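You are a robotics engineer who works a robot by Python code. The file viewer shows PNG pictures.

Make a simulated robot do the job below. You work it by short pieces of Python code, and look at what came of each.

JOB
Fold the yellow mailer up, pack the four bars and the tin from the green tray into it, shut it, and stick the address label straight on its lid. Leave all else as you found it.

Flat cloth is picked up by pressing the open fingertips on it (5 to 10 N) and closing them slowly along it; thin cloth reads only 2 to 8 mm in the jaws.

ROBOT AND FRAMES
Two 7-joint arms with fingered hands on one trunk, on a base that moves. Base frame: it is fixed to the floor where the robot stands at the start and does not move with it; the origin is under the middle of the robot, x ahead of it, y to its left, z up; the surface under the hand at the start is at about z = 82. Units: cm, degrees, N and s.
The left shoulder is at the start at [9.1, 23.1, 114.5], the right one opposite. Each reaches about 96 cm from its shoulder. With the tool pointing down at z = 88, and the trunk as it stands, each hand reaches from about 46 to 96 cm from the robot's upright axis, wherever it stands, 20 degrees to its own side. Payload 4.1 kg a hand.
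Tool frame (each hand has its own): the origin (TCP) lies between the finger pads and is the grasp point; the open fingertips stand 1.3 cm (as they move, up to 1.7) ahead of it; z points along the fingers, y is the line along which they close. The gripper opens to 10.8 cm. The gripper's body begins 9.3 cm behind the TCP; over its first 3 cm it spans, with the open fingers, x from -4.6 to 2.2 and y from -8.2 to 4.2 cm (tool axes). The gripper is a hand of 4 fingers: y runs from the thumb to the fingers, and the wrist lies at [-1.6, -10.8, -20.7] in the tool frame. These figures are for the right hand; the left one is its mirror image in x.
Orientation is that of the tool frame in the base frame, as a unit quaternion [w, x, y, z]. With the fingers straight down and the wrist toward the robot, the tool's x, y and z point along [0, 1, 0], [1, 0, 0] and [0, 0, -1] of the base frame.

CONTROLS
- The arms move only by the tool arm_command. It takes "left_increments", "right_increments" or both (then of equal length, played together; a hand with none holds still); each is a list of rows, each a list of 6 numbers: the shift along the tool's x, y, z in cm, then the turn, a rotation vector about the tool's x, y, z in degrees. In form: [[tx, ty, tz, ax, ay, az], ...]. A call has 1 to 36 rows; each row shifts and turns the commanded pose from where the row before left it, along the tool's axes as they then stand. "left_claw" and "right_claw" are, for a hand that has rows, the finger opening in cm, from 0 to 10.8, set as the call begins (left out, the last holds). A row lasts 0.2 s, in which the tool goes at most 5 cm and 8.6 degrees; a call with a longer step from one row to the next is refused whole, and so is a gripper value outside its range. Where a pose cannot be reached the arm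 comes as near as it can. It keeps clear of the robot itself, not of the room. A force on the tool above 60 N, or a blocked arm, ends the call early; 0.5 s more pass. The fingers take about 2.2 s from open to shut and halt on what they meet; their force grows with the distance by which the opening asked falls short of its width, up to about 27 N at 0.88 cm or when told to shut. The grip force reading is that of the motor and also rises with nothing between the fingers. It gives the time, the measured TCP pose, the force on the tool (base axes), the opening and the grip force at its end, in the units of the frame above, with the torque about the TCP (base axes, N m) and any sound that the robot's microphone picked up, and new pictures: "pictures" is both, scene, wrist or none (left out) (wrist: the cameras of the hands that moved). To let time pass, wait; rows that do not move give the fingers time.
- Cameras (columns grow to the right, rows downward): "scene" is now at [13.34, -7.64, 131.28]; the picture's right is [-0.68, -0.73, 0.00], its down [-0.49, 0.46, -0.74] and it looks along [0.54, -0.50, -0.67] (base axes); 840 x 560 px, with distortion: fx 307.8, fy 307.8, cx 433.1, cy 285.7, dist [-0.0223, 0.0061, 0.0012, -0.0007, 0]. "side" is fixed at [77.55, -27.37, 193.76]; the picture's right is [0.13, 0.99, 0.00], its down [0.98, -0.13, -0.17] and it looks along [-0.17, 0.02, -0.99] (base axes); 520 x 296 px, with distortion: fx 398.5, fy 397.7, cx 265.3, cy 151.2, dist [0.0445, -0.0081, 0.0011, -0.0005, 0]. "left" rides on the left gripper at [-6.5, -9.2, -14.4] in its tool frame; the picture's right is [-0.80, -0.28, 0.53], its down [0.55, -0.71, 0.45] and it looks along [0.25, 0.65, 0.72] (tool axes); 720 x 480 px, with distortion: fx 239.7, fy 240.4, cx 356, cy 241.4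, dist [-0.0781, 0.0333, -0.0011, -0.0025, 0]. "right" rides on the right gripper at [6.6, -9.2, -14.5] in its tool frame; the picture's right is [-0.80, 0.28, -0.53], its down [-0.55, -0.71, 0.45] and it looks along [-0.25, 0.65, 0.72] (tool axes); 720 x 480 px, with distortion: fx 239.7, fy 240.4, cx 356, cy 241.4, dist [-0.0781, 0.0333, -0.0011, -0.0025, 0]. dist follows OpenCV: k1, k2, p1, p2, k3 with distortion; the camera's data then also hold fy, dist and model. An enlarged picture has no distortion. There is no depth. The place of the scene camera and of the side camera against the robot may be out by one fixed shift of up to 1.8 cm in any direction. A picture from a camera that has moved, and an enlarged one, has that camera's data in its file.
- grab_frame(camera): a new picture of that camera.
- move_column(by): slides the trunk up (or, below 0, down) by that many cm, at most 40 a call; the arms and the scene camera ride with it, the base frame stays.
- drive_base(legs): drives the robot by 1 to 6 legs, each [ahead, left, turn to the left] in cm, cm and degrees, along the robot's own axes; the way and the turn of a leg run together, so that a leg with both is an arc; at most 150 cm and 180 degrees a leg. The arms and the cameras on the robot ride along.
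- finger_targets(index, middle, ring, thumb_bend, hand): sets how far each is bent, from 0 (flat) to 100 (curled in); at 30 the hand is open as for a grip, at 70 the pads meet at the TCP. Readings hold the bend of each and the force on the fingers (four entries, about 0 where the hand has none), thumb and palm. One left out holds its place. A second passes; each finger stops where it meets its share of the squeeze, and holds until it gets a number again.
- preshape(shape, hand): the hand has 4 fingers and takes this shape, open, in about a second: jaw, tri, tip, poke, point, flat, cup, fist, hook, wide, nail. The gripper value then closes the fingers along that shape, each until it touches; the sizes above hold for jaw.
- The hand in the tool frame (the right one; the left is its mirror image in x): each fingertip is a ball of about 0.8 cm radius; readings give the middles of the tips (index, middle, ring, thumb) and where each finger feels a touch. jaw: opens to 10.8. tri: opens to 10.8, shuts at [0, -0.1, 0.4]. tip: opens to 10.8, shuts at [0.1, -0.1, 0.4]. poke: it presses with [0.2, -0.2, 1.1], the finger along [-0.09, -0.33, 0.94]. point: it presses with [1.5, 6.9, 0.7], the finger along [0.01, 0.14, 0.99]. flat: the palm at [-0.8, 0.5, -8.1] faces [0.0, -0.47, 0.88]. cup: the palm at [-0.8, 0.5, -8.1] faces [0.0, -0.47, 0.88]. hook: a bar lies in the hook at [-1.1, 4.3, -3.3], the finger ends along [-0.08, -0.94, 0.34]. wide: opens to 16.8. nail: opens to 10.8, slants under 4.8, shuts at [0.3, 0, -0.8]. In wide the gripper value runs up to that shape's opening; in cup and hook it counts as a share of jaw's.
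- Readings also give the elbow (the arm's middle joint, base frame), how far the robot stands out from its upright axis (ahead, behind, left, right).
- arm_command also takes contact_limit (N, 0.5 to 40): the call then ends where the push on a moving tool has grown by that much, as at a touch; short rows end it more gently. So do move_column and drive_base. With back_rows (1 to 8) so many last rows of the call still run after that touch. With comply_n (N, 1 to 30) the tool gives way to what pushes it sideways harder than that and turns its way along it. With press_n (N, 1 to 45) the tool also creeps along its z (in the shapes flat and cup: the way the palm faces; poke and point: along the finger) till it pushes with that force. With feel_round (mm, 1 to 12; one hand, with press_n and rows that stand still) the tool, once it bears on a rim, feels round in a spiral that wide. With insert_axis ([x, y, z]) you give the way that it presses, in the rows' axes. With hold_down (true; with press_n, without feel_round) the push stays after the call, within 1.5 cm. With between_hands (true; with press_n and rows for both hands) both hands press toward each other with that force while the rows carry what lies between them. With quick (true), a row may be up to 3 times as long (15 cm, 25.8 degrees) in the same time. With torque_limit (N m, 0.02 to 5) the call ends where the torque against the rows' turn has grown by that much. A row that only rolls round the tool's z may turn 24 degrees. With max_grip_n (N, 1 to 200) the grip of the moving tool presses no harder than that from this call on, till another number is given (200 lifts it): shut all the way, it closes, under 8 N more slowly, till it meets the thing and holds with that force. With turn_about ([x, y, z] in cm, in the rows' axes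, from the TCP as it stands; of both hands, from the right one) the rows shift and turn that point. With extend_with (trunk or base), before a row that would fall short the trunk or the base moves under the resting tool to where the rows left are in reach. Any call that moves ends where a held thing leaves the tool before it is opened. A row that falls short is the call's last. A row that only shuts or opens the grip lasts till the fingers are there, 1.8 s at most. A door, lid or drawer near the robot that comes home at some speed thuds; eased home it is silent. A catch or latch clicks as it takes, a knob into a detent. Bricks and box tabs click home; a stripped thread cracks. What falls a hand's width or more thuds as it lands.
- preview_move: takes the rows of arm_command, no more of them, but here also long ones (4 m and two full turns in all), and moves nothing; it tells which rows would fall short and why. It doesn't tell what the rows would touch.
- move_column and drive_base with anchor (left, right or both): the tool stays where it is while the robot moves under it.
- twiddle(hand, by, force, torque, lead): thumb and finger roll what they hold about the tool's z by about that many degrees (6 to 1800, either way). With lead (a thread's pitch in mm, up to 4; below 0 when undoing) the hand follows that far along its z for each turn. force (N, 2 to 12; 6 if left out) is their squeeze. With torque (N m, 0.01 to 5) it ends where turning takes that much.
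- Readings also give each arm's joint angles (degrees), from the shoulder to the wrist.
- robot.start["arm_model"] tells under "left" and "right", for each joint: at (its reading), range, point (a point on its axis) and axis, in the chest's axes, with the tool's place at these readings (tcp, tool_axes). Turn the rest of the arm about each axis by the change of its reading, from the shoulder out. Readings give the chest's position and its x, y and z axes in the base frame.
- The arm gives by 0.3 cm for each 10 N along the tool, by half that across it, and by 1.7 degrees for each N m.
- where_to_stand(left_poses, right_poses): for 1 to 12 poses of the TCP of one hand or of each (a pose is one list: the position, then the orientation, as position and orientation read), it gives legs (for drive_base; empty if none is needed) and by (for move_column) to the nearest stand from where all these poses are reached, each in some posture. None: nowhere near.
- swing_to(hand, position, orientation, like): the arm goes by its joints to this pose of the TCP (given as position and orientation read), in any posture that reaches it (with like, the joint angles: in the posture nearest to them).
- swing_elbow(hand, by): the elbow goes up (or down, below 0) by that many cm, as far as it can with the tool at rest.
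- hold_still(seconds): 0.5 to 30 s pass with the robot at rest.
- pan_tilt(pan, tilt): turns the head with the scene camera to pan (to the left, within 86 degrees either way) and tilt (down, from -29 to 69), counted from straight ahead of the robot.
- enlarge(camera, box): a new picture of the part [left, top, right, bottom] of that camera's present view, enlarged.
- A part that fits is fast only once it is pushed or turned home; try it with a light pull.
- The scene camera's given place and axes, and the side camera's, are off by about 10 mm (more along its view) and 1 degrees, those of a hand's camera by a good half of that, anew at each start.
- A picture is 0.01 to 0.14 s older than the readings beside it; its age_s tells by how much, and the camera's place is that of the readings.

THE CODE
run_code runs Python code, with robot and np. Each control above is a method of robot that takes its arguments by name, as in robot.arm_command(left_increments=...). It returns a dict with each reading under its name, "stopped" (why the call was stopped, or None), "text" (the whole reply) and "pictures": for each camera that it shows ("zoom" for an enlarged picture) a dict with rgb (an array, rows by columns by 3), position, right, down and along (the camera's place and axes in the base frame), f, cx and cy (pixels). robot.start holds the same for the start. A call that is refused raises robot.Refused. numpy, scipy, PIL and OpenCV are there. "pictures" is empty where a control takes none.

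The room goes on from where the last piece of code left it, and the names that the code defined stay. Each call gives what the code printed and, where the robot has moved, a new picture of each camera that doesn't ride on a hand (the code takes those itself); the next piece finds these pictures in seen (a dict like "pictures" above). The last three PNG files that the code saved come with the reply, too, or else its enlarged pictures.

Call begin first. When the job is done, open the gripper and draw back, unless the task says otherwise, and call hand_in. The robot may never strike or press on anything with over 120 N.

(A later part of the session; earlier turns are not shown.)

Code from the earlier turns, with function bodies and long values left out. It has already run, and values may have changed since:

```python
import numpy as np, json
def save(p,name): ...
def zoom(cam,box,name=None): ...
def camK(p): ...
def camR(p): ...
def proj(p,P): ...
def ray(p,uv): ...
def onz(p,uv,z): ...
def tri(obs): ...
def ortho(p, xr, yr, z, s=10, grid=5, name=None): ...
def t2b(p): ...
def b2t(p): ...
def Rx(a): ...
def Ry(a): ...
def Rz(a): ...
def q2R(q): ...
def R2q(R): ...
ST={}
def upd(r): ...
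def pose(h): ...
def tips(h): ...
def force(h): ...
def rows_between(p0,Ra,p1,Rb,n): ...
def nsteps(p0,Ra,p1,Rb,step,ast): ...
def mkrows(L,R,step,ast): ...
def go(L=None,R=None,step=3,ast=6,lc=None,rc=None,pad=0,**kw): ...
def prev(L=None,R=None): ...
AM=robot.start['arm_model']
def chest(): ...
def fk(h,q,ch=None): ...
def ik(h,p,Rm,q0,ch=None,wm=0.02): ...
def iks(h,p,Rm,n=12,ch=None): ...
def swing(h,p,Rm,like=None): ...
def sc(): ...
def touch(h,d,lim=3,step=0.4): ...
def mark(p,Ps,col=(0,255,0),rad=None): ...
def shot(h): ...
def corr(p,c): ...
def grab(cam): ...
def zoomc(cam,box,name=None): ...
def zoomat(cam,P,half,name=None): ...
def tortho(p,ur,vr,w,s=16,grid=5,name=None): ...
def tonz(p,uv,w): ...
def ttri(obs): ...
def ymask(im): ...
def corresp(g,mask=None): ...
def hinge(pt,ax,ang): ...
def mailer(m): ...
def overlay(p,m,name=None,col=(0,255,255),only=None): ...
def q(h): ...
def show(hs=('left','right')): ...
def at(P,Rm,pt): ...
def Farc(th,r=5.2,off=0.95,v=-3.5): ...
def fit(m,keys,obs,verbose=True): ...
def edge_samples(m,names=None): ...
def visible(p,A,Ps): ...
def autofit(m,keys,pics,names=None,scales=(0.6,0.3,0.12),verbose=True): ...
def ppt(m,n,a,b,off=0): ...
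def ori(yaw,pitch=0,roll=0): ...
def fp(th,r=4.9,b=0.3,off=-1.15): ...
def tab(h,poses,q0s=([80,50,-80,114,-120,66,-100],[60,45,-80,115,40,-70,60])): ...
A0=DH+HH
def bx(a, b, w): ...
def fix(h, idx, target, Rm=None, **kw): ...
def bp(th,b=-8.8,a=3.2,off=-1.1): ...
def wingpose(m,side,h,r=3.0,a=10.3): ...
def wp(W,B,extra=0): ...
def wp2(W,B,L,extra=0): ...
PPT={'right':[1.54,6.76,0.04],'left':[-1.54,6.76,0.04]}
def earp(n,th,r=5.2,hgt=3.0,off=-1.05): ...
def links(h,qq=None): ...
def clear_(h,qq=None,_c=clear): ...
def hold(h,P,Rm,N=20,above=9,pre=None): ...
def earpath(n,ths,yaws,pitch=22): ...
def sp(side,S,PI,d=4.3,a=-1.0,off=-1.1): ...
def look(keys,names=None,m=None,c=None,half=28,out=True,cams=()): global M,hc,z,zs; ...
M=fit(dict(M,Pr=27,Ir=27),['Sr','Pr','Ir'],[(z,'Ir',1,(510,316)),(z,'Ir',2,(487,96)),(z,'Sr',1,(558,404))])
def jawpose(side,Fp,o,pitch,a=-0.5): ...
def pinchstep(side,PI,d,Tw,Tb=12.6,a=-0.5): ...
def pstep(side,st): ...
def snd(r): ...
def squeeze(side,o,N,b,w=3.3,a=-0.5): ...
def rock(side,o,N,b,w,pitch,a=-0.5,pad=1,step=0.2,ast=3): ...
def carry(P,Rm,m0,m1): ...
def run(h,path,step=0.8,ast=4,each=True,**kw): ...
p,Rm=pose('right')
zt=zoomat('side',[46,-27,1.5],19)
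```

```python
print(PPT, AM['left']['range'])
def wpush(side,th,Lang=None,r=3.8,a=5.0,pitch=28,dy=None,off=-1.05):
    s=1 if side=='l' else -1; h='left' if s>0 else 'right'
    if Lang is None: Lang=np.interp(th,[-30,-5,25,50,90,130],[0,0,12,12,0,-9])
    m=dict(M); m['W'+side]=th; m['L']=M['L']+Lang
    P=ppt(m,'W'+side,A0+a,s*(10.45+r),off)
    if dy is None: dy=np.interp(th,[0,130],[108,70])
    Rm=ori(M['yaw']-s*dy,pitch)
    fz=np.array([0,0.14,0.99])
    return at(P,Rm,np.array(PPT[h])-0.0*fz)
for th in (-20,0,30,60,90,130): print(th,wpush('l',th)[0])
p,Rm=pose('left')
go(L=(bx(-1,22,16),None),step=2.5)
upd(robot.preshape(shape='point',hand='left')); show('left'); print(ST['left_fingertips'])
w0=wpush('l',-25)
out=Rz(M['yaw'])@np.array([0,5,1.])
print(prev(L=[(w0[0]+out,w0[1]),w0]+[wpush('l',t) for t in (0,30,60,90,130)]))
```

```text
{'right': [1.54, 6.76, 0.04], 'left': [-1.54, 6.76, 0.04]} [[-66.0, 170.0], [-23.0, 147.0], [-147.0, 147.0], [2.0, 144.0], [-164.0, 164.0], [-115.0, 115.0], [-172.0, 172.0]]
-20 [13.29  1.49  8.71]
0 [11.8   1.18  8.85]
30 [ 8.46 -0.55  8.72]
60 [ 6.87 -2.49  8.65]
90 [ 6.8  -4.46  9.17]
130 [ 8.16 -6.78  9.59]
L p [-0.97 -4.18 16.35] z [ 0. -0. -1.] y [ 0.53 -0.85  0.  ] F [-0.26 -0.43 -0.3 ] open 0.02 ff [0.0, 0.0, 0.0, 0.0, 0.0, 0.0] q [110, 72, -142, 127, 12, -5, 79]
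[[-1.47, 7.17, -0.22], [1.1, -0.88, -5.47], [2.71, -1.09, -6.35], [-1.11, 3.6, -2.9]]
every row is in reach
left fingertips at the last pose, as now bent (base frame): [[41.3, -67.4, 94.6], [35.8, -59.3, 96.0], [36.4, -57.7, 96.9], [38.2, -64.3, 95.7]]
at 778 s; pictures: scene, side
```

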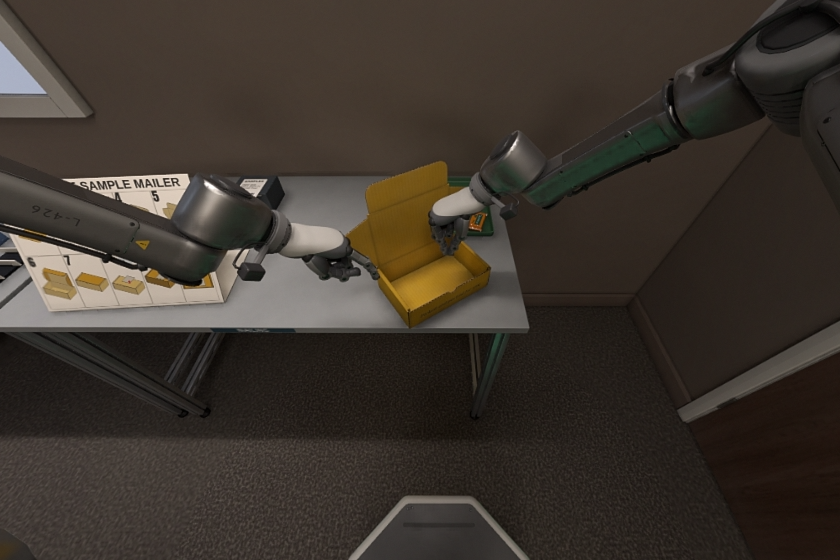

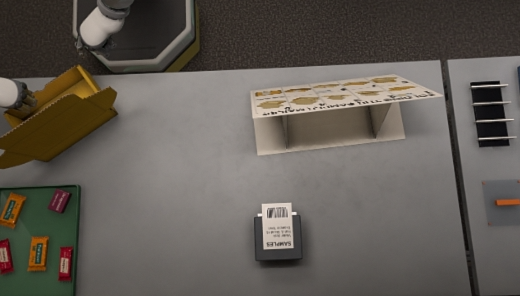

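```python
hold('right',bx(-0.5,-3,0.2),ori(83),N=18,above=9)
print(ST['left_fingertips']); PPT['left']=ST['left_fingertips'][0]
w0=wpush('l',-25)
out=Rz(M['yaw'])@np.array([0,5,1.])
run('left',[(w0[0]+out+Rz(M['yaw'])@np.array([-8,0,4.]),w0[1]),(w0[0]+out,w0[1]),w0],step=2,ast=6)
look(['u','v','yaw'],cams=('left','right'))
```

```text
R p [ 13.99 -24.44   1.61] z [ 0.  0. -1.] y [0.12 0.99 0.  ] F [-0.27 -1.33 16.7 ] open 0.0 ff [0.0, 0.1, 0.1, 0.0, 0.0, 0.0] q [89, 29, -130, 70, 11, 25, 77]
  >> left_mean force: [0.01, 0.18, -0.06]
  >> right_mean force: [-1.69, -1.53, 15.48]
  >> right_still pressing with: 18
tips [[ 13.88 -23.99   1.05]
 [ 13.7  -24.91   1.35]] (13.1, 57.8)
[[-1.49, 6.71, -0.01], [1.12, -0.9, -6.08], [2.68, -1.07, -6.85], [-1.1, 3.36, -2.92]]
  [ 4.37  0.92 13.55] F [-0.18 -0.22 -0.7 ] [0.0, 0.1, 0.0, 0.1, 0.0, 0.1] clear (17.2, 16.6)
  [10.69  5.47  9.64] F [ 1.03 -0.3   0.  ] [0.0, 0.1, 0.0, 0.0, 0.0, 0.0] clear (13.0, 8.0)
  [13.6   1.42  8.73] F [-0.61  0.04 -0.2 ] [0.1, 0.0, 0.0, 0.0, 0.0, 0.0] clear (11.9, 8.0)
{'u': 12.46, 'v': -21.82, 'yaw': 33.82}
at 791 s; pictures: scene, side, a.png, b.png
```

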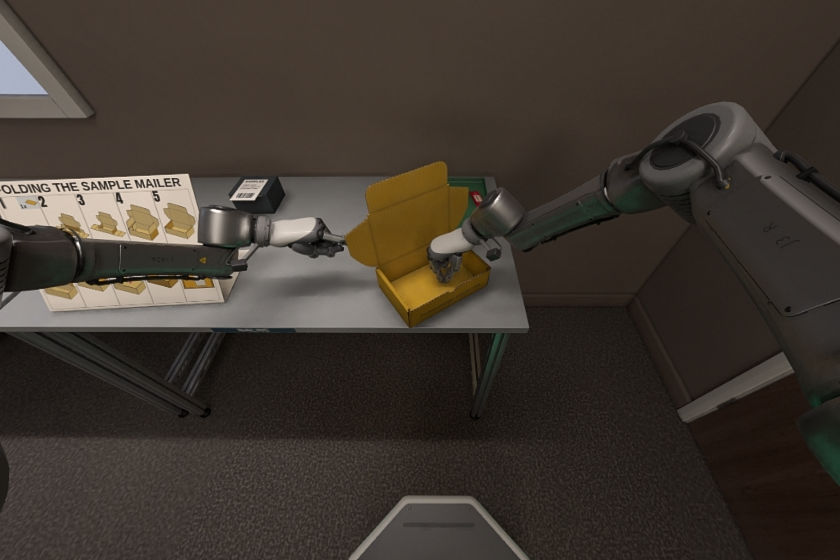

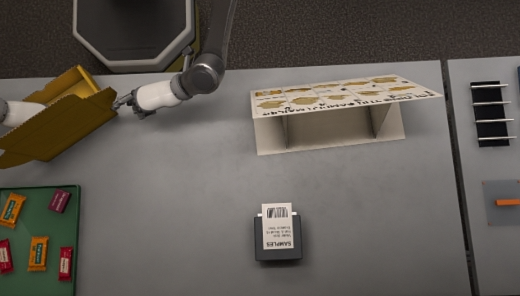

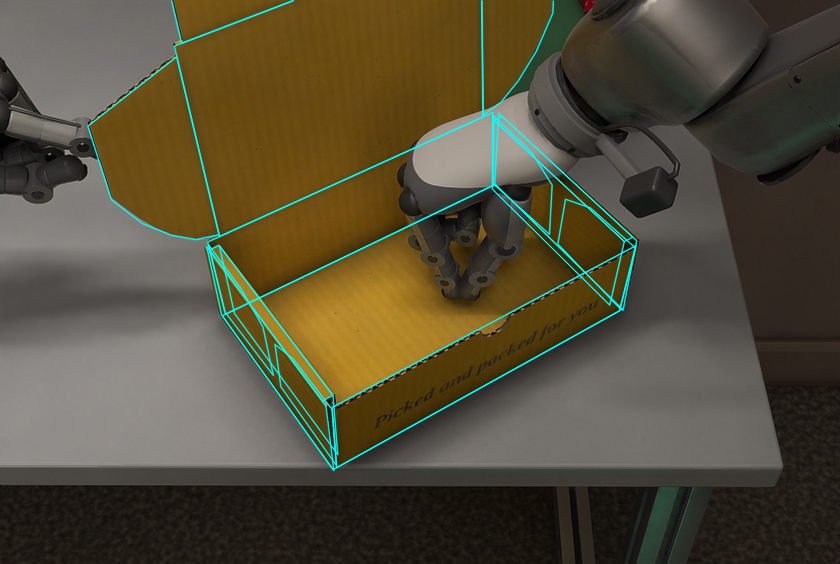

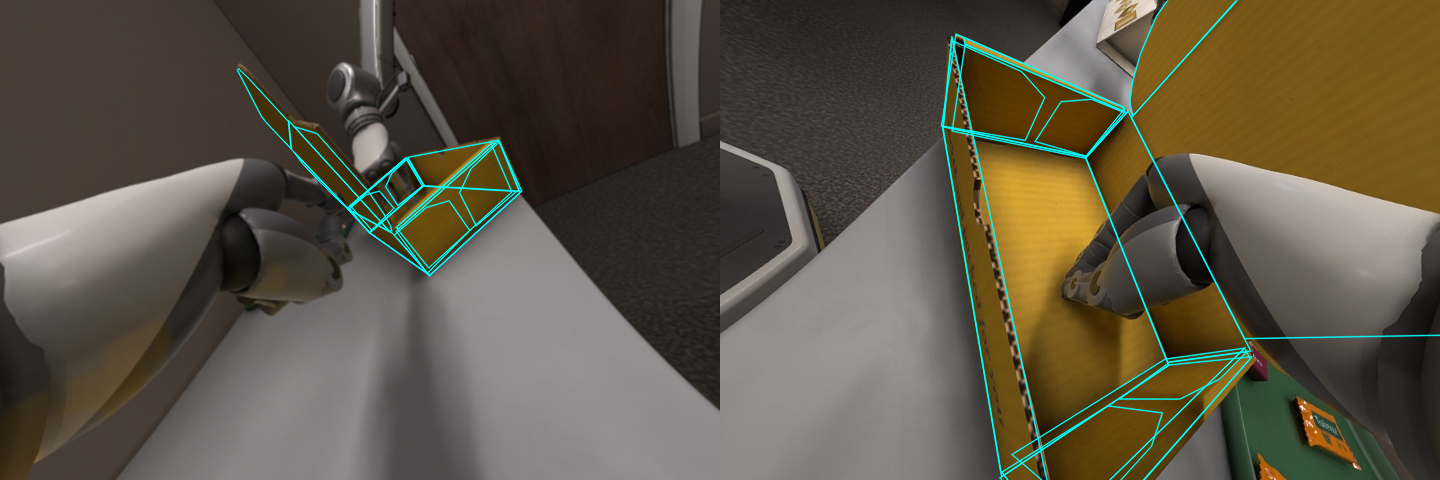

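```python
Mw=dict(M)
run('left',[wpush('l',t) for t in (0,15,30,50)],step=0.6,ast=4)
look(['L','Wl'],m=dict(L=10,Wl=48),cams=('left','right'),names=['L','T','Wl','Wr']); Mcur=dict(M); M=dict(Mw)
```

```text
[12.05  1.21  8.84] F [ 0.89  0.19 -0.5 ] [0.0, 0.0, 0.0, 0.0, 0.1, 0.0] clear (12.1, 9.0)
  [10.07  0.41  8.99] F [ 2.28  0.33 -0.1 ] [1.8, 0.0, 0.0, 0.0, 0.0, 0.0] clear (12.5, 11.9)
  [ 8.52 -0.37  8.75] F [2.46 2.56 0.3 ] [3.1, 0.0, 0.0, 0.0, 0.0, 0.1] clear (12.7, 14.6)
  [ 7.32 -1.7   8.51] F [-0.58  4.77  1.  ] [4.1, 0.0, 0.0, 0.0, 0.1, 0.0] clear (13.6, 17.9)
{'L': 18.46, 'Wl': 40.53}
at 796 s; pictures: scene, side, a.png, b.png
```

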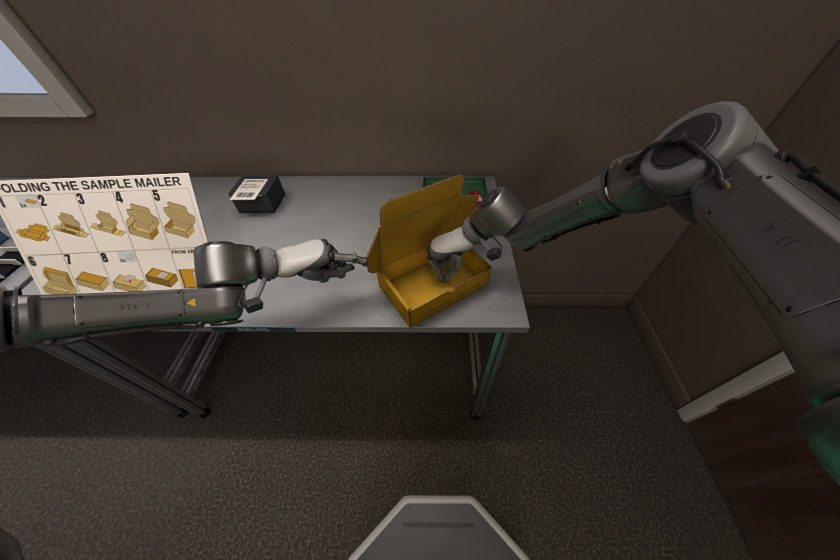

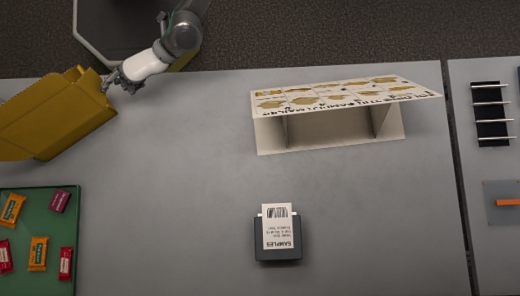

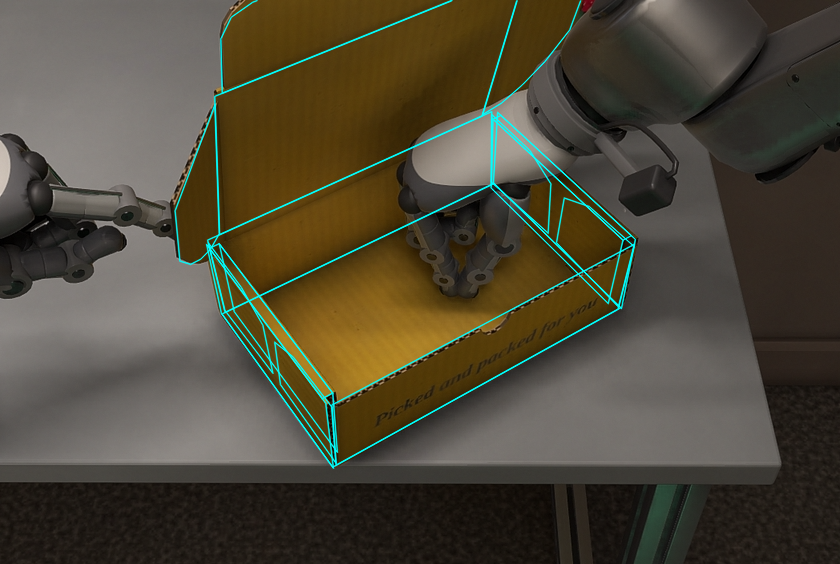

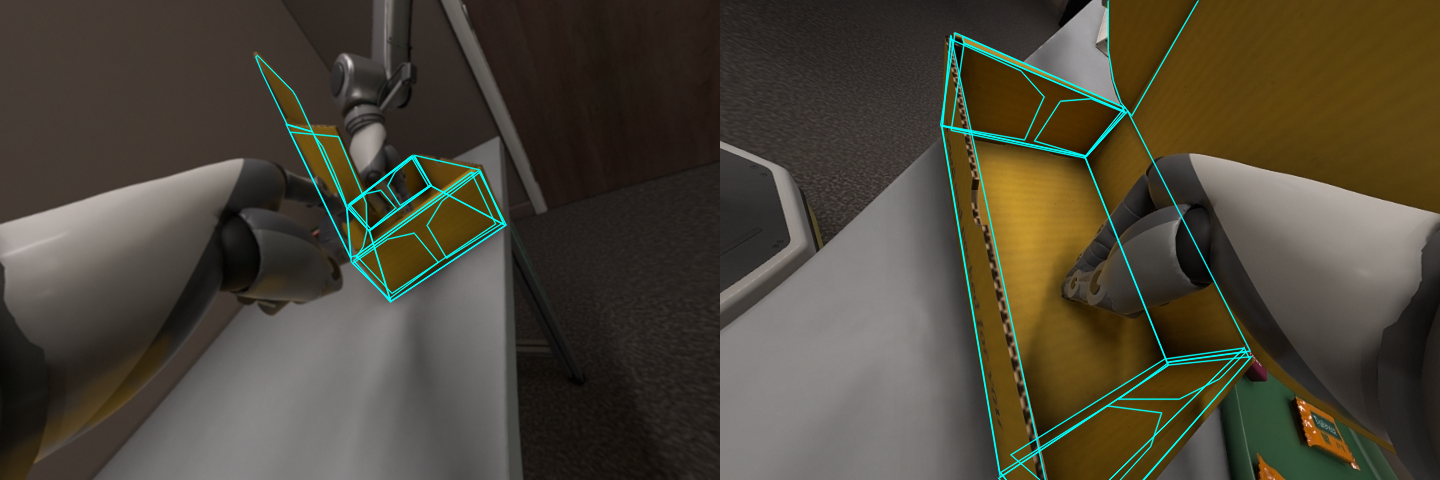

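```python
run('left',[wpush('l',t,Lang=l) for t,l in ((65,13),(80,10),(95,5),(110,0))],step=0.6,ast=4)
look(['L','Wl'],m=dict(L=5,Wl=103),cams=('left','right'),names=['L','T','Wl','Wr']); Mcur=dict(M); M=dict(Mw)
```

```text
[ 6.4  -3.14  8.24] F [0.76 2.49 1.3 ] [2.8, 0.0, 0.1, 0.0, 0.0, 0.0] clear (14.2, 20.6)
  [ 6.4  -4.08  8.6 ] F [ 0.36  2.45 -0.3 ] [2.6, 0.1, 0.0, 0.1, 0.0, 0.0] clear (14.6, 22.6)
  [ 6.34 -5.01  8.84] F [-0.72  3.14  1.2 ] [2.5, 0.1, 0.1, 0.0, 0.0, 0.0] clear (15.0, 24.8)
  [ 6.99 -5.88  9.  ] F [-1.87  3.63 -0.6 ] [3.8, 0.0, 0.1, 0.1, 0.1, 0.1] clear (15.1, 26.3)
{'L': 7.64, 'Wl': 117.22}
at 800 s; pictures: scene, side, a.png, b.png
```

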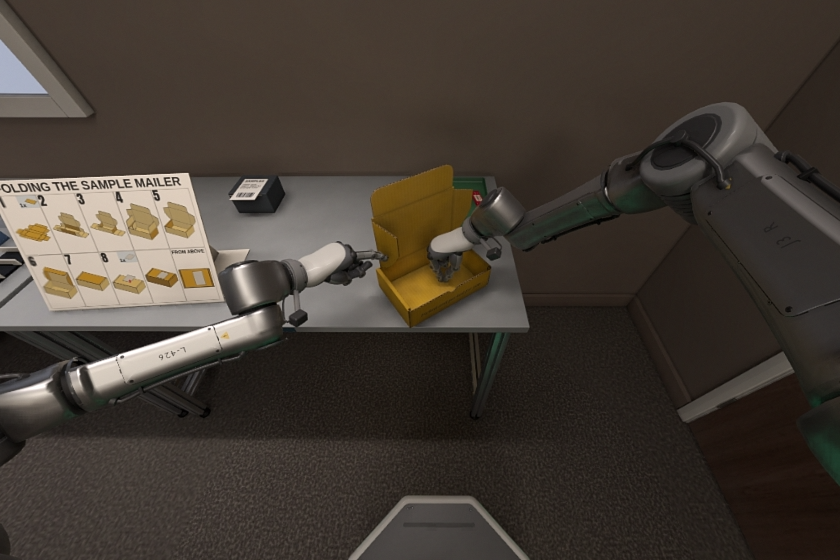

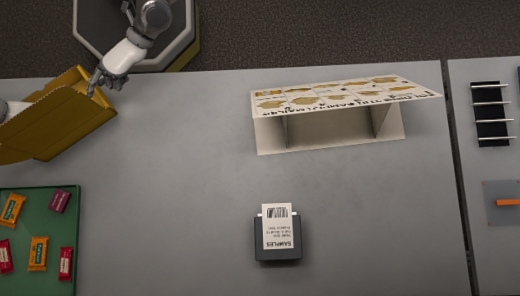

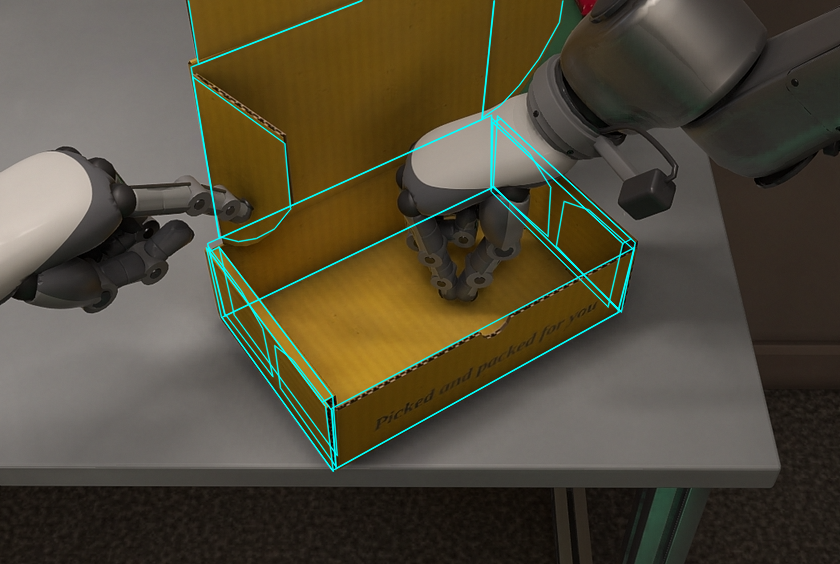

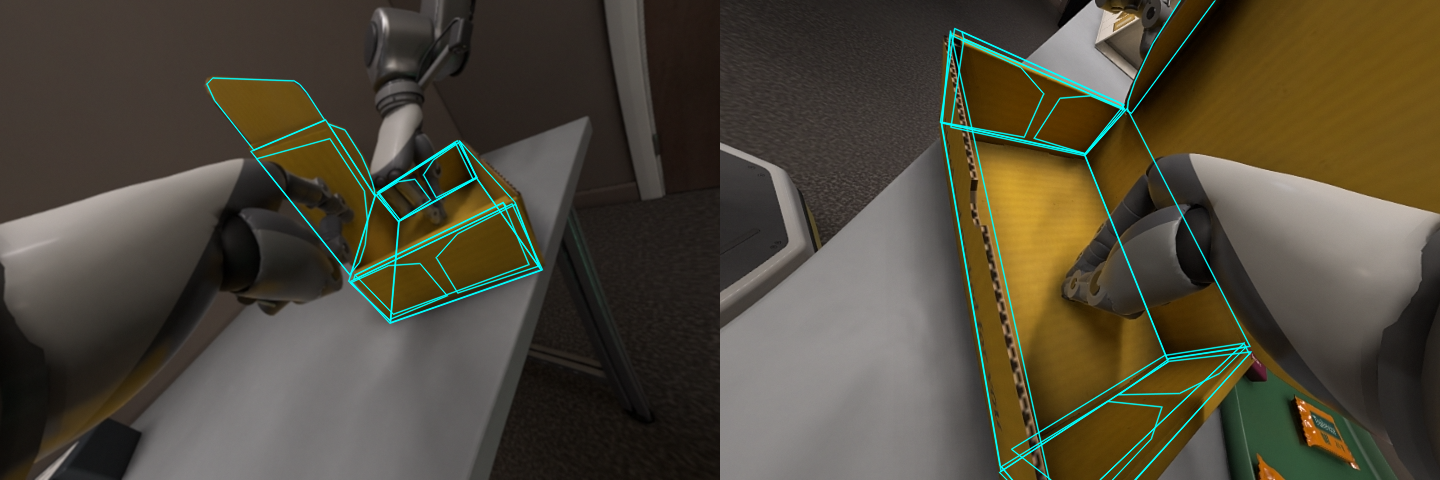

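```python
run('left',[wpush('l',120,Lang=0)],step=0.4,ast=4)
look(['L','Wl'],m=dict(L=4,Wl=127),cams=('right',),names=['L','T','Wl','Wr'],out=False); M=dict(Mw)
run('left',[wpush('l',t,Lang=l,r=r) for t,l,r in ((95,2,3.9),(70,3,4.2),(55,3,4.6))],step=0.8,ast=4)
look(['L','Wl'],m=dict(L=3,Wl=90),cams=('left','right'),names=['L','T','Wl','Wr'])
```

```text
[ 7.18 -6.65  9.18] F [-3.23  3.19 -0.4 ] [3.5, 0.0, 0.0, 0.0, 0.0, 0.0] clear (15.3, 27.7)
{'L': 3.19, 'Wl': 132.21}
  [ 6.68 -5.12  9.14] F [-0.78  0.73  0.3 ] [0.9, 0.0, 0.0, 0.0, 0.0, 0.0] clear (15.1, 24.6)
  [ 6.74 -3.06  8.87] F [0.48 0.25 0.5 ] [0.0, 0.1, 0.1, 0.0, 0.0, 0.1] clear (14.7, 20.8)
  [ 6.98 -1.68  9.12] F [-0.63  0.24  0.  ] [0.0, 0.1, 0.0, 0.0, 0.0, 0.0] clear (15.0, 18.8)
{'L': 6.42, 'Wl': 89.33}
at 804 s; pictures: scene, side, a.png, b.png
```

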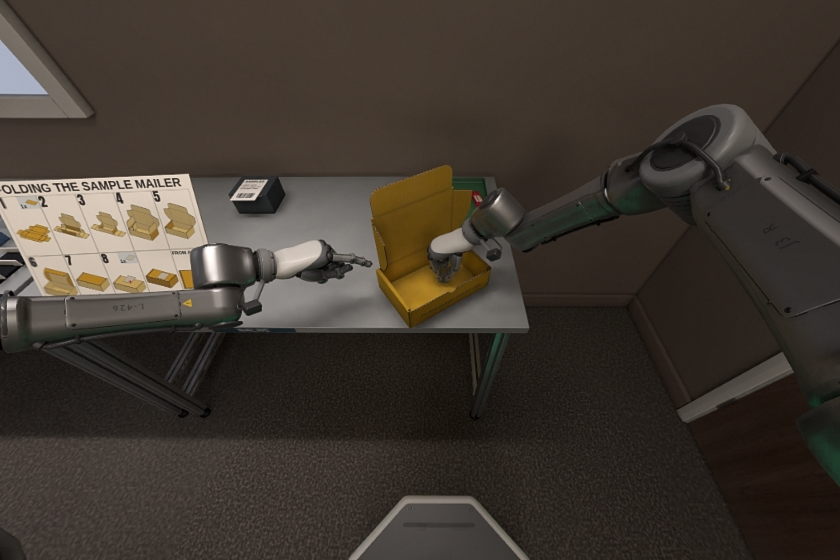

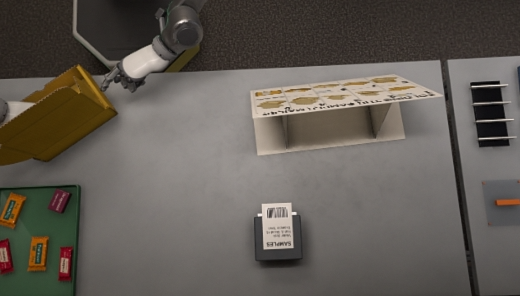

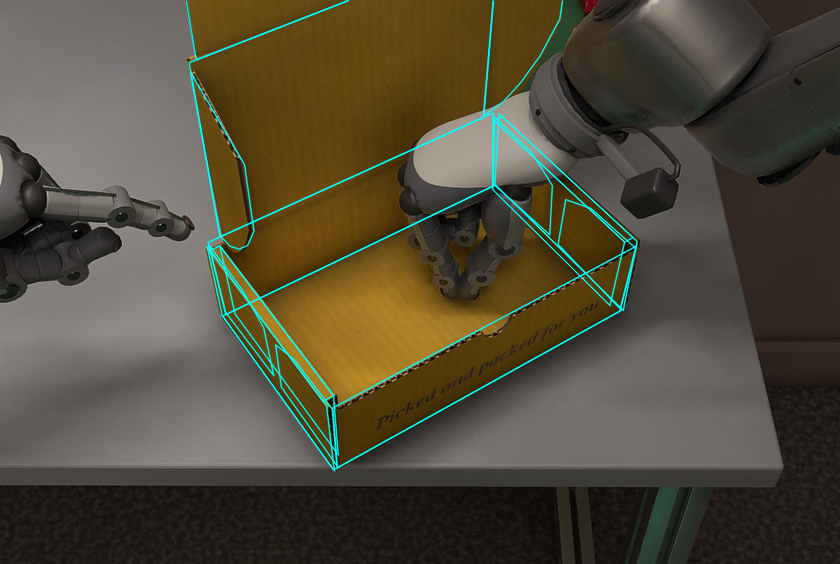

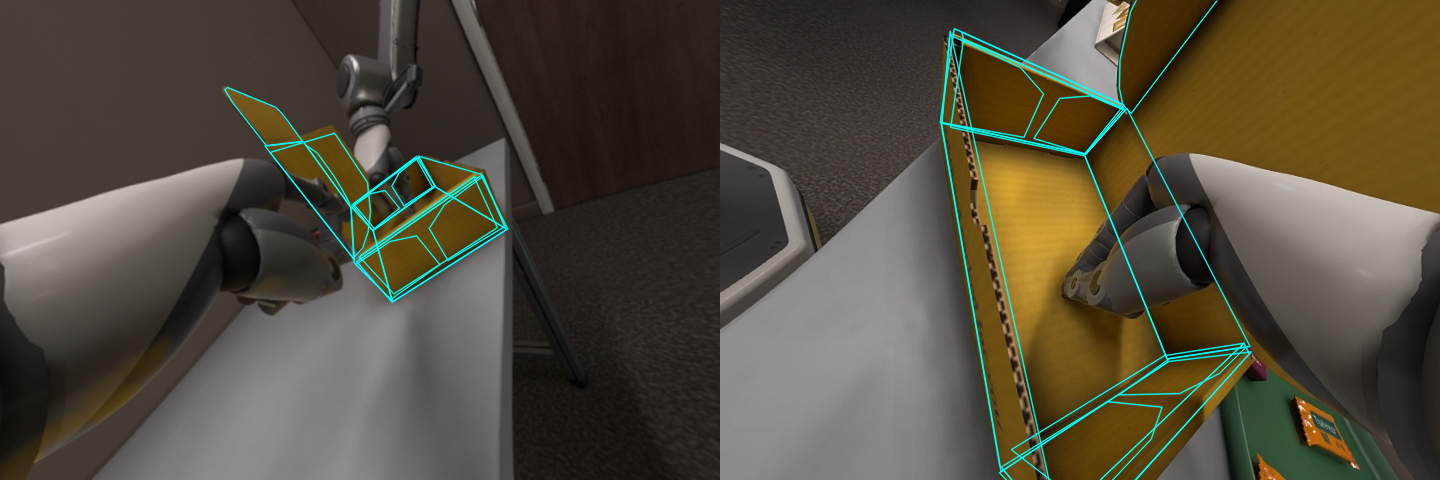

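```python
p,Rm=pose('left')
run('left',[(p+[-6,6,8],Rm),(np.array([-8,16,30.]),ori(-50,10))],step=3)
p,Rm=pose('right'); go(R=(p+[0,0,1.0],None),step=0.4); go(R=[(p+[-1.5,0.5,4],None),(bx(-4,-5,13),ori(M['yaw']+75))],step=2)
upd(robot.preshape(shape='jaw',hand='right')); go(R=(None,None),rc=4,pad=8,max_grip_n=24)
look(['u','v','yaw'],out=False)
Rm=ori(M['yaw']+90); P=bx(-2.5,-11.2,4.6)
m1=dict(M,u=18,v=-1,yaw=0); mm=dict(M,u=16,v=-11,yaw=20)
print(prev(R=[(P+[0,0,7],Rm),(P,Rm),carry(P,Rm,M,mm),carry(P,Rm,M,m1)]))
run('right',[(P+[0,0,6],Rm),(P,Rm)],step=1.5); show()
look([],cams=('right',))
```

```text
[ 0.8   4.37 16.95] F [-0.35 -0.54  0.1 ] [0.1, 0.0, 0.0, 0.0, 0.0, 0.0] clear (23.5, 23.1)
  [-7.96 15.82 30.18] F [-0.2  -0.02  0.3 ] [0.0, 0.0, 0.0, 0.0, 0.0, 0.1] clear (41.9, 35.7)
{'u': 12.27, 'v': -21.84, 'yaw': 33.5}
every row is in reach
right fingertips at the last pose, as now bent (base frame): [[43.7, -65.6, 86.3], [45.5, -65.7, 86.3], [47.3, -65.8, 86.7], [44.1, -71.2, 86.4]]
  [ 16.39 -32.53  10.52] F [ 0.45 -0.46 -0.2 ] [0.0, 0.0, 0.0, 0.0, 0.0, 0.0] clear (22.1, 63.5)
  [ 16.33 -32.58   4.65] F [0.29 0.13 0.7 ] [0.0, 0.1, 0.0, 0.0, 0.1, 0.1] clear (16.3, 63.5)
L p [-7.74 15.87 30.2 ] z [ 0.11 -0.13 -0.98] y [ 0.63 -0.76  0.17] F [-0.77  0.63 -0.7 ] open 0.02 ff [0.1, 0.1, 0.0, 0.0, 0.0, 0.0] q [87, 117, -103, 117, -35, 40, 115]
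R p [ 16.33 -32.58   4.65] z [-0.  0. -1.] y [-0.55  0.83  0.  ] F [0.29 0.13 0.7 ] open 3.95 ff [0.0, 0.1, 0.0, 0.0, 0.1, 0.1] q [82, 24, -124, 33, -10, 76, 56]
at 819 s; pictures: scene, side, a.png, b.png
```

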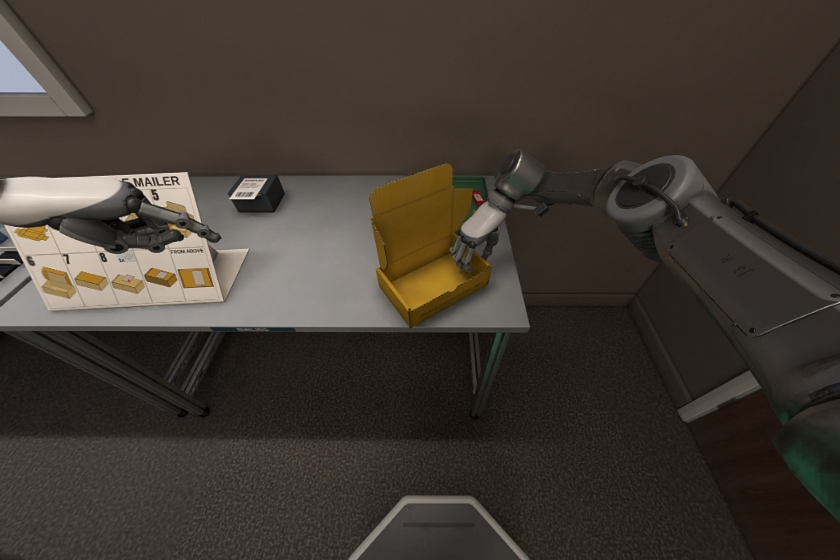

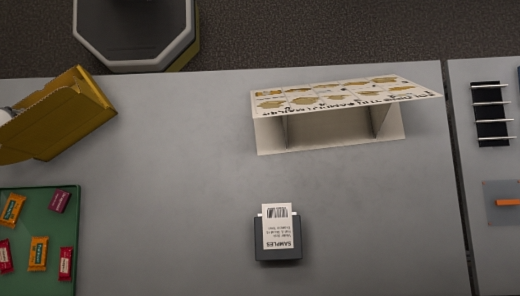

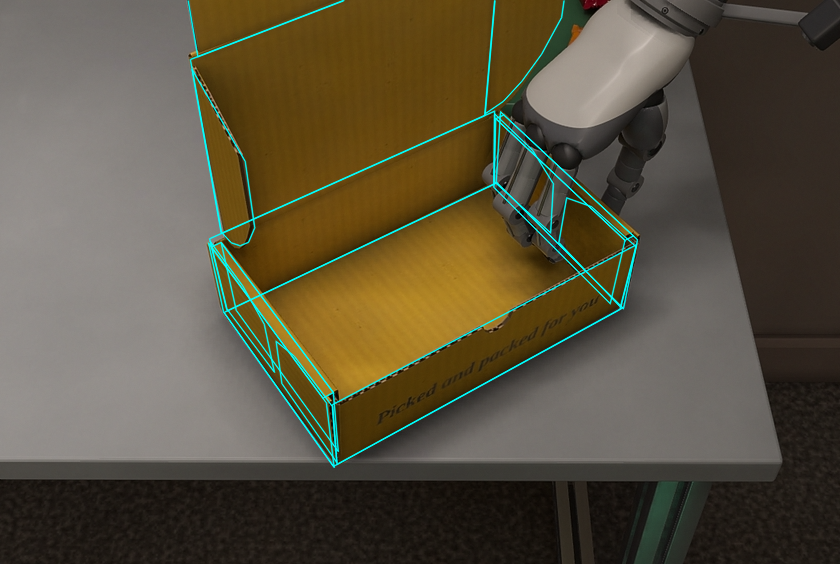

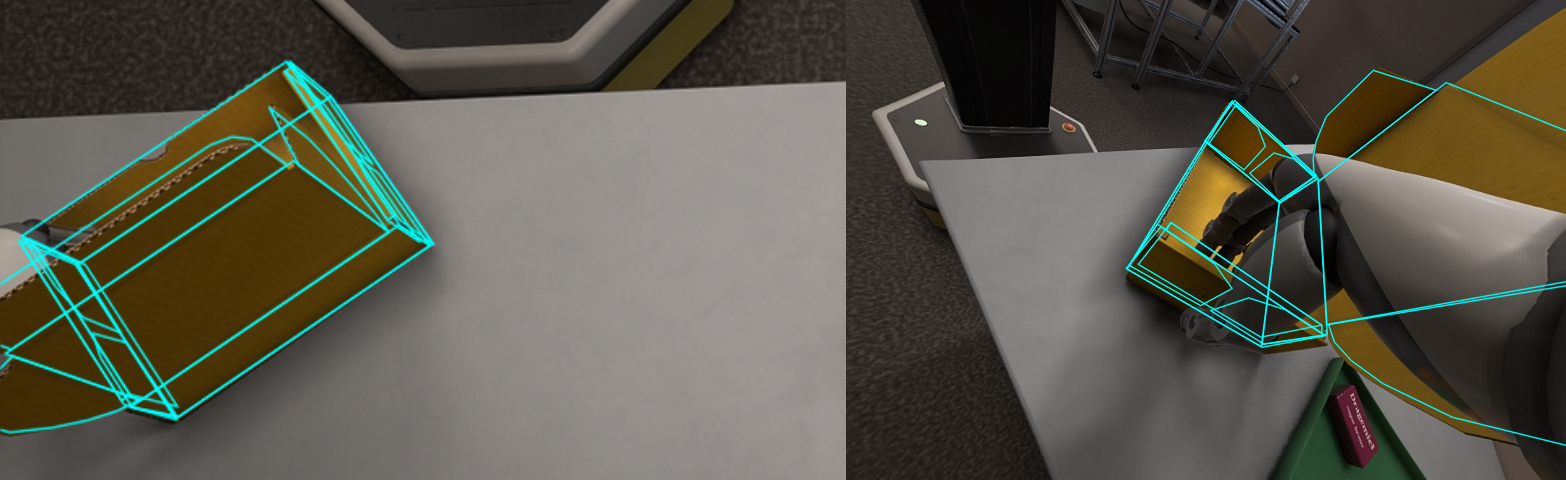

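```python
go(R=(None,None),rc=0,pad=6,max_grip_n=22); show('right')
P,Rm=pose('right'); P=P+[0,0,0.1]
run('right',[carry(P,Rm,M,mm),carry(P,Rm,M,m1)],step=1.5,ast=4)
M.update(u=18,v=-1,yaw=0)
go(R=(None,None),rc=4,pad=5)
p,Rm=pose('right'); run('right',[(p+[0,0,7],Rm),(p+[-3,-12,16],Rm)],step=2)
look(['u','v','yaw','L','Wl','Wr','T'],m=dict(L=4))
```

```text
R p [ 16.3  -32.58   4.63] z [-0.  0. -1.] y [-0.55  0.83  0.  ] F [ 0.27 -0.68  0.8 ] open 0.37 ff [12.8, 5.0, 2.4, 0.0, 20.3, 0.0] q [81, 24, -124, 33, -10, 77, 56]
  >> left_mean force: [-0.02, -0.04, 0.11]
  >> right_mean force: [-0.06, -0.05, -0.08]
  >> right_touch: [[0.73, 0.38, 0.41], [-1.04, 0.2, 0.37], [-2.74, 0.11, 0.05], [-0.02, -0.58, 0.3]]
  [ 17.39 -22.29   4.76] F [ 0.22 -0.18 -0.7 ] [13.0, 4.6, 2.0, 0.0, 19.3, 0.1] clear (16.4, 54.3)
  [ 15.38 -12.1    4.72] F [ 0.25 -0.48  0.1 ] [12.4, 4.6, 2.0, 0.0, 19.1, 0.0] clear (16.2, 45.2)
  [ 15.42 -12.32  11.64] F [-0.38  0.77 -0.1 ] [0.0, 0.1, 0.1, 0.0, 0.0, 0.0] clear (23.1, 45.6)
  [ 12.34 -24.2   20.76] F [ 0.04 -0.4   1.2 ] [0.1, 0.0, 0.1, 0.0, 0.0, 0.0] clear (32.3, 58.6)
{'u': 19.35, 'v': -1.62, 'yaw': -5.06, 'L': 5.31, 'Wl': 83.04, 'Wr': 3.35, 'T': -0.15}
at 832 s; pictures: scene, side, a.png, b.png
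```

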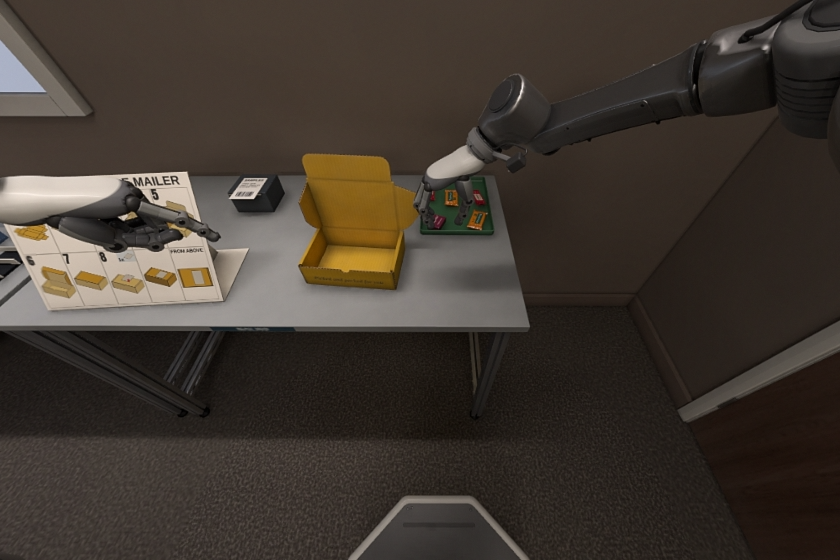

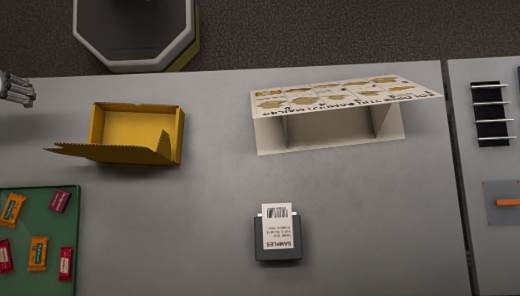

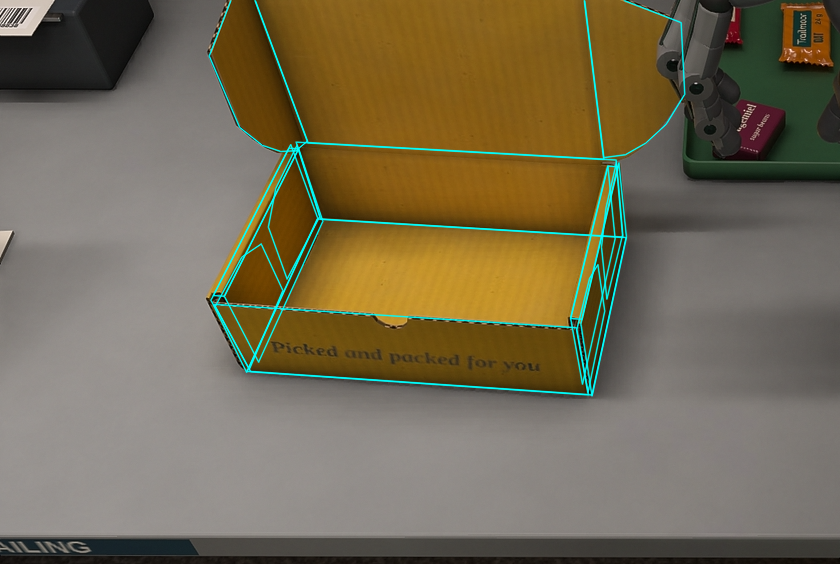

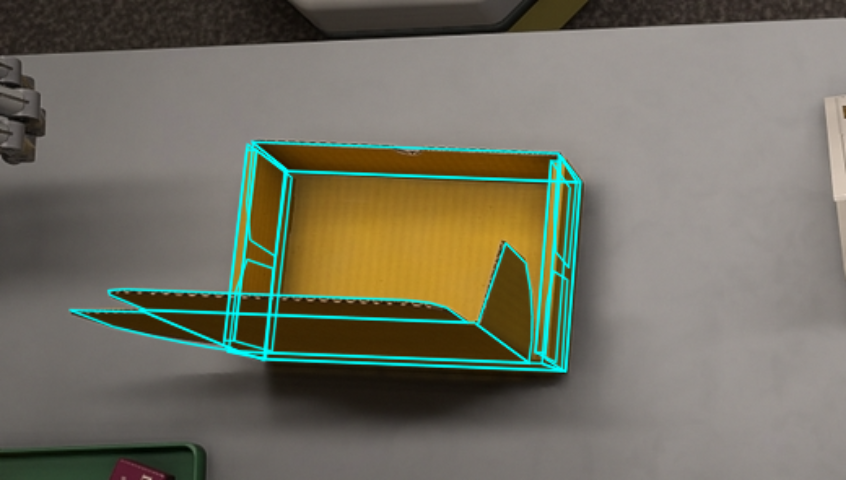

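```python
go(R=(np.array([10,-31,22.]),ori(85)),L=(np.array([-8,17,35.]),ori(-50,10)),step=3)
r=upd(robot.drive_base(legs=[[18,0,0]])); print(r['stopped'],chest()); show()
look(['u','v','yaw'],out=False)
pr=grab('right'); save(pr,'b.png')
zt=zoomat('side',[42,-27,1.5],22); zc=zoomat('scene',[45,-28,1.5],19); save(zc,'a.png')
i1=tortho(zt,(30,60),(-42,-16),1.8,25,2,None); i2=tortho(zc,(30,60),(-42,-16),1.8,25,2,None)
save(np.hstack([i1,i2]),'c.png')
```

```text
None (array([-34.55, -23.54,  41.85]), array([[ 1.,  0.,  0.],
       [-0.,  1.,  0.],
       [-0., -0.,  1.]]))
L p [10.21 16.94 34.96] z [ 0.11 -0.13 -0.99] y [ 0.64 -0.75  0.17] F [ 0.54 -0.35  0.  ] open 0.02 ff [0.0, 0.0, 0.0, 0.0, 0.1, 0.0] q [88, 119, -96, 114, -36, 48, 120]
R p [ 28.26 -30.98  21.84] z [-0.  0. -1.] y [0.09 1.   0.  ] F [ 0.36 -0.57  0.4 ] open 4.03 ff [0.0, 0.0, 0.0, 0.0, 0.0, 0.1] q [104, 52, -121, 88, -17, 36, 103]
{'u': 19.38, 'v': -1.65, 'yaw': -4.8}
at 836 s; pictures: scene, side, b.png, a.png, c.png
```

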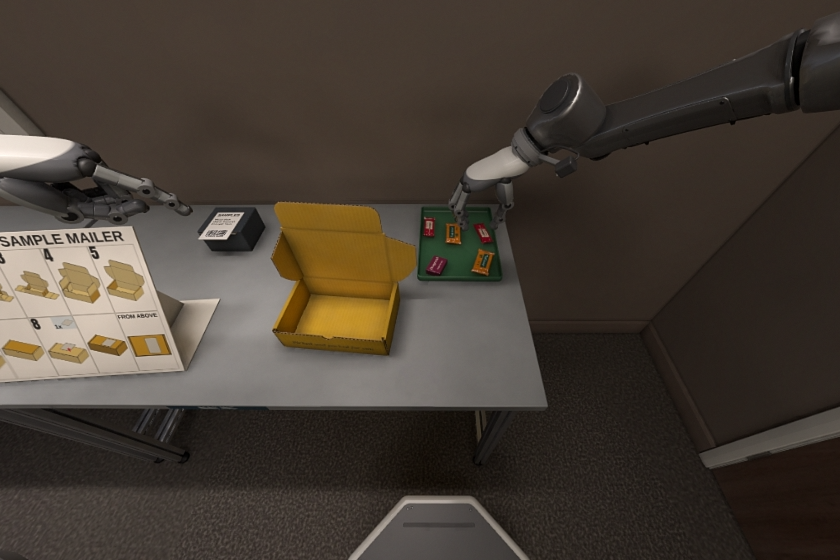

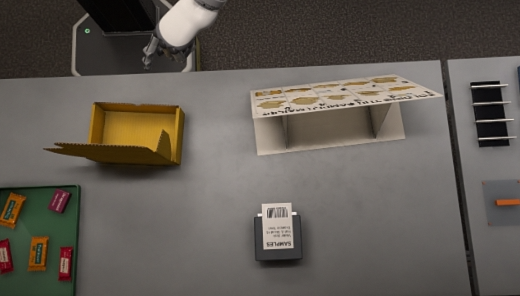

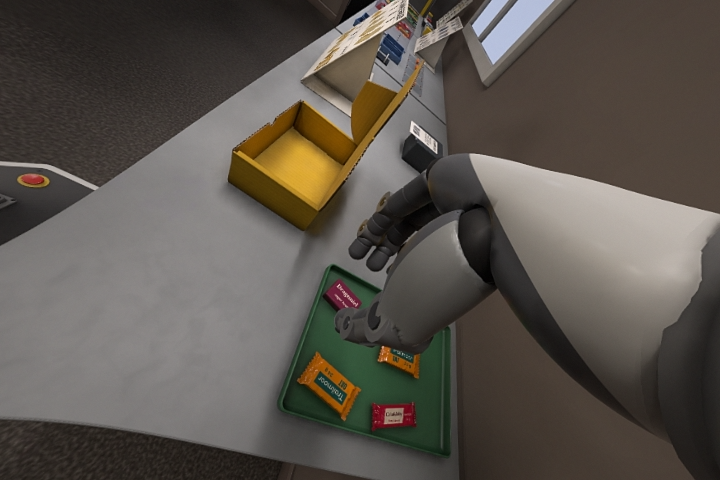

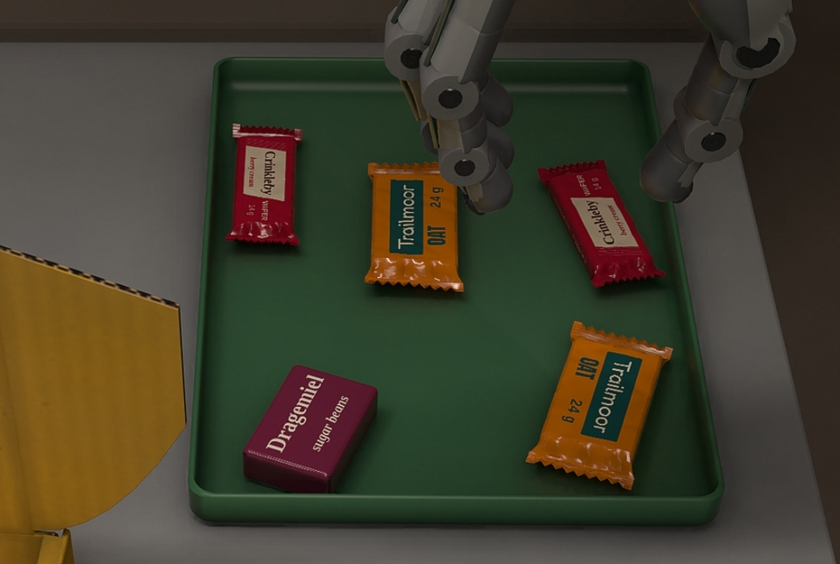

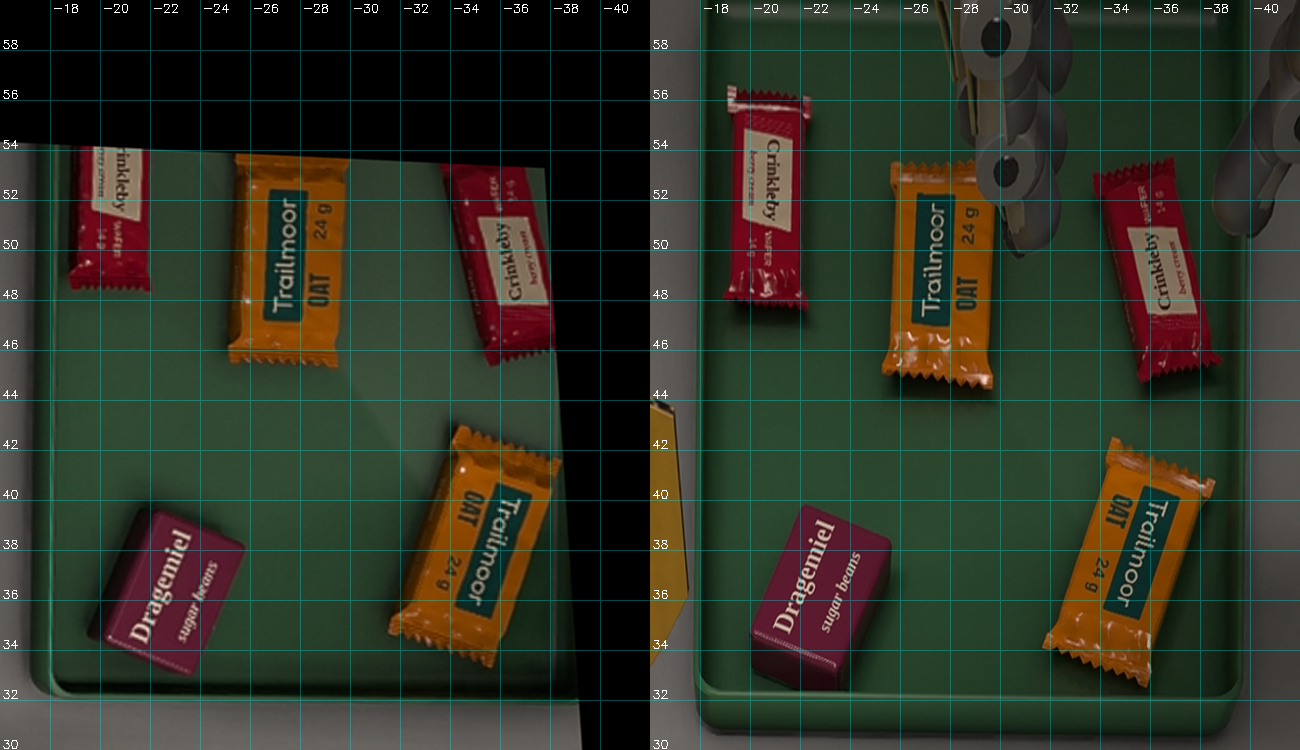

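```python
IT={'O1':((38.1,-35.05),-17.8,3.9),'O2':((49.7,-27.6),-2.5,3.9),'tin':((36.5,-22.75),-23,3.8)}
def over(name,marg=1.4,dy=0.0,pitch=0,w=3.6):
    (u,v),hd,wd=IT[name]; Rm=ori(hd+90,pitch)
    P=np.array([u,v,w])+dy*ori(hd+90)[:,1]
    r=go(R=[(P+[0,0,6],Rm),(P,Rm)],rc=wd+marg,step=2.5,pad=2); print(snd(r)); show('right'); print(tips('right'))
over('O1',dy=0.3)
zr=zoomat('right',[38.1,-35,1.5],8,'a.png'); zc=zoomat('scene',[38.1,-35,1.5],8,'b.png')
```

```text
[]
R p [ 38.15 -34.73   3.72] z [ 0.  0. -1.] y [0.3  0.95 0.  ] F [-0.35 -0.54  0.2 ] open 5.28 ff [0.0, 0.0, 0.1, 0.0, 0.0, 0.0] q [82, 39, -118, 59, -10, 34, 94]
  >> left_mean force: [0.13, 0.05, 0.1]
  >> right_mean force: [0.14, -0.06, -0.27]
[[ 38.41 -31.29   3.37]
 [ 40.15 -31.71   3.3 ]
 [ 41.92 -32.38   3.78]
 [ 37.39 -38.06   3.49]]
at 839 s; pictures: scene, side, a.png, b.png
```

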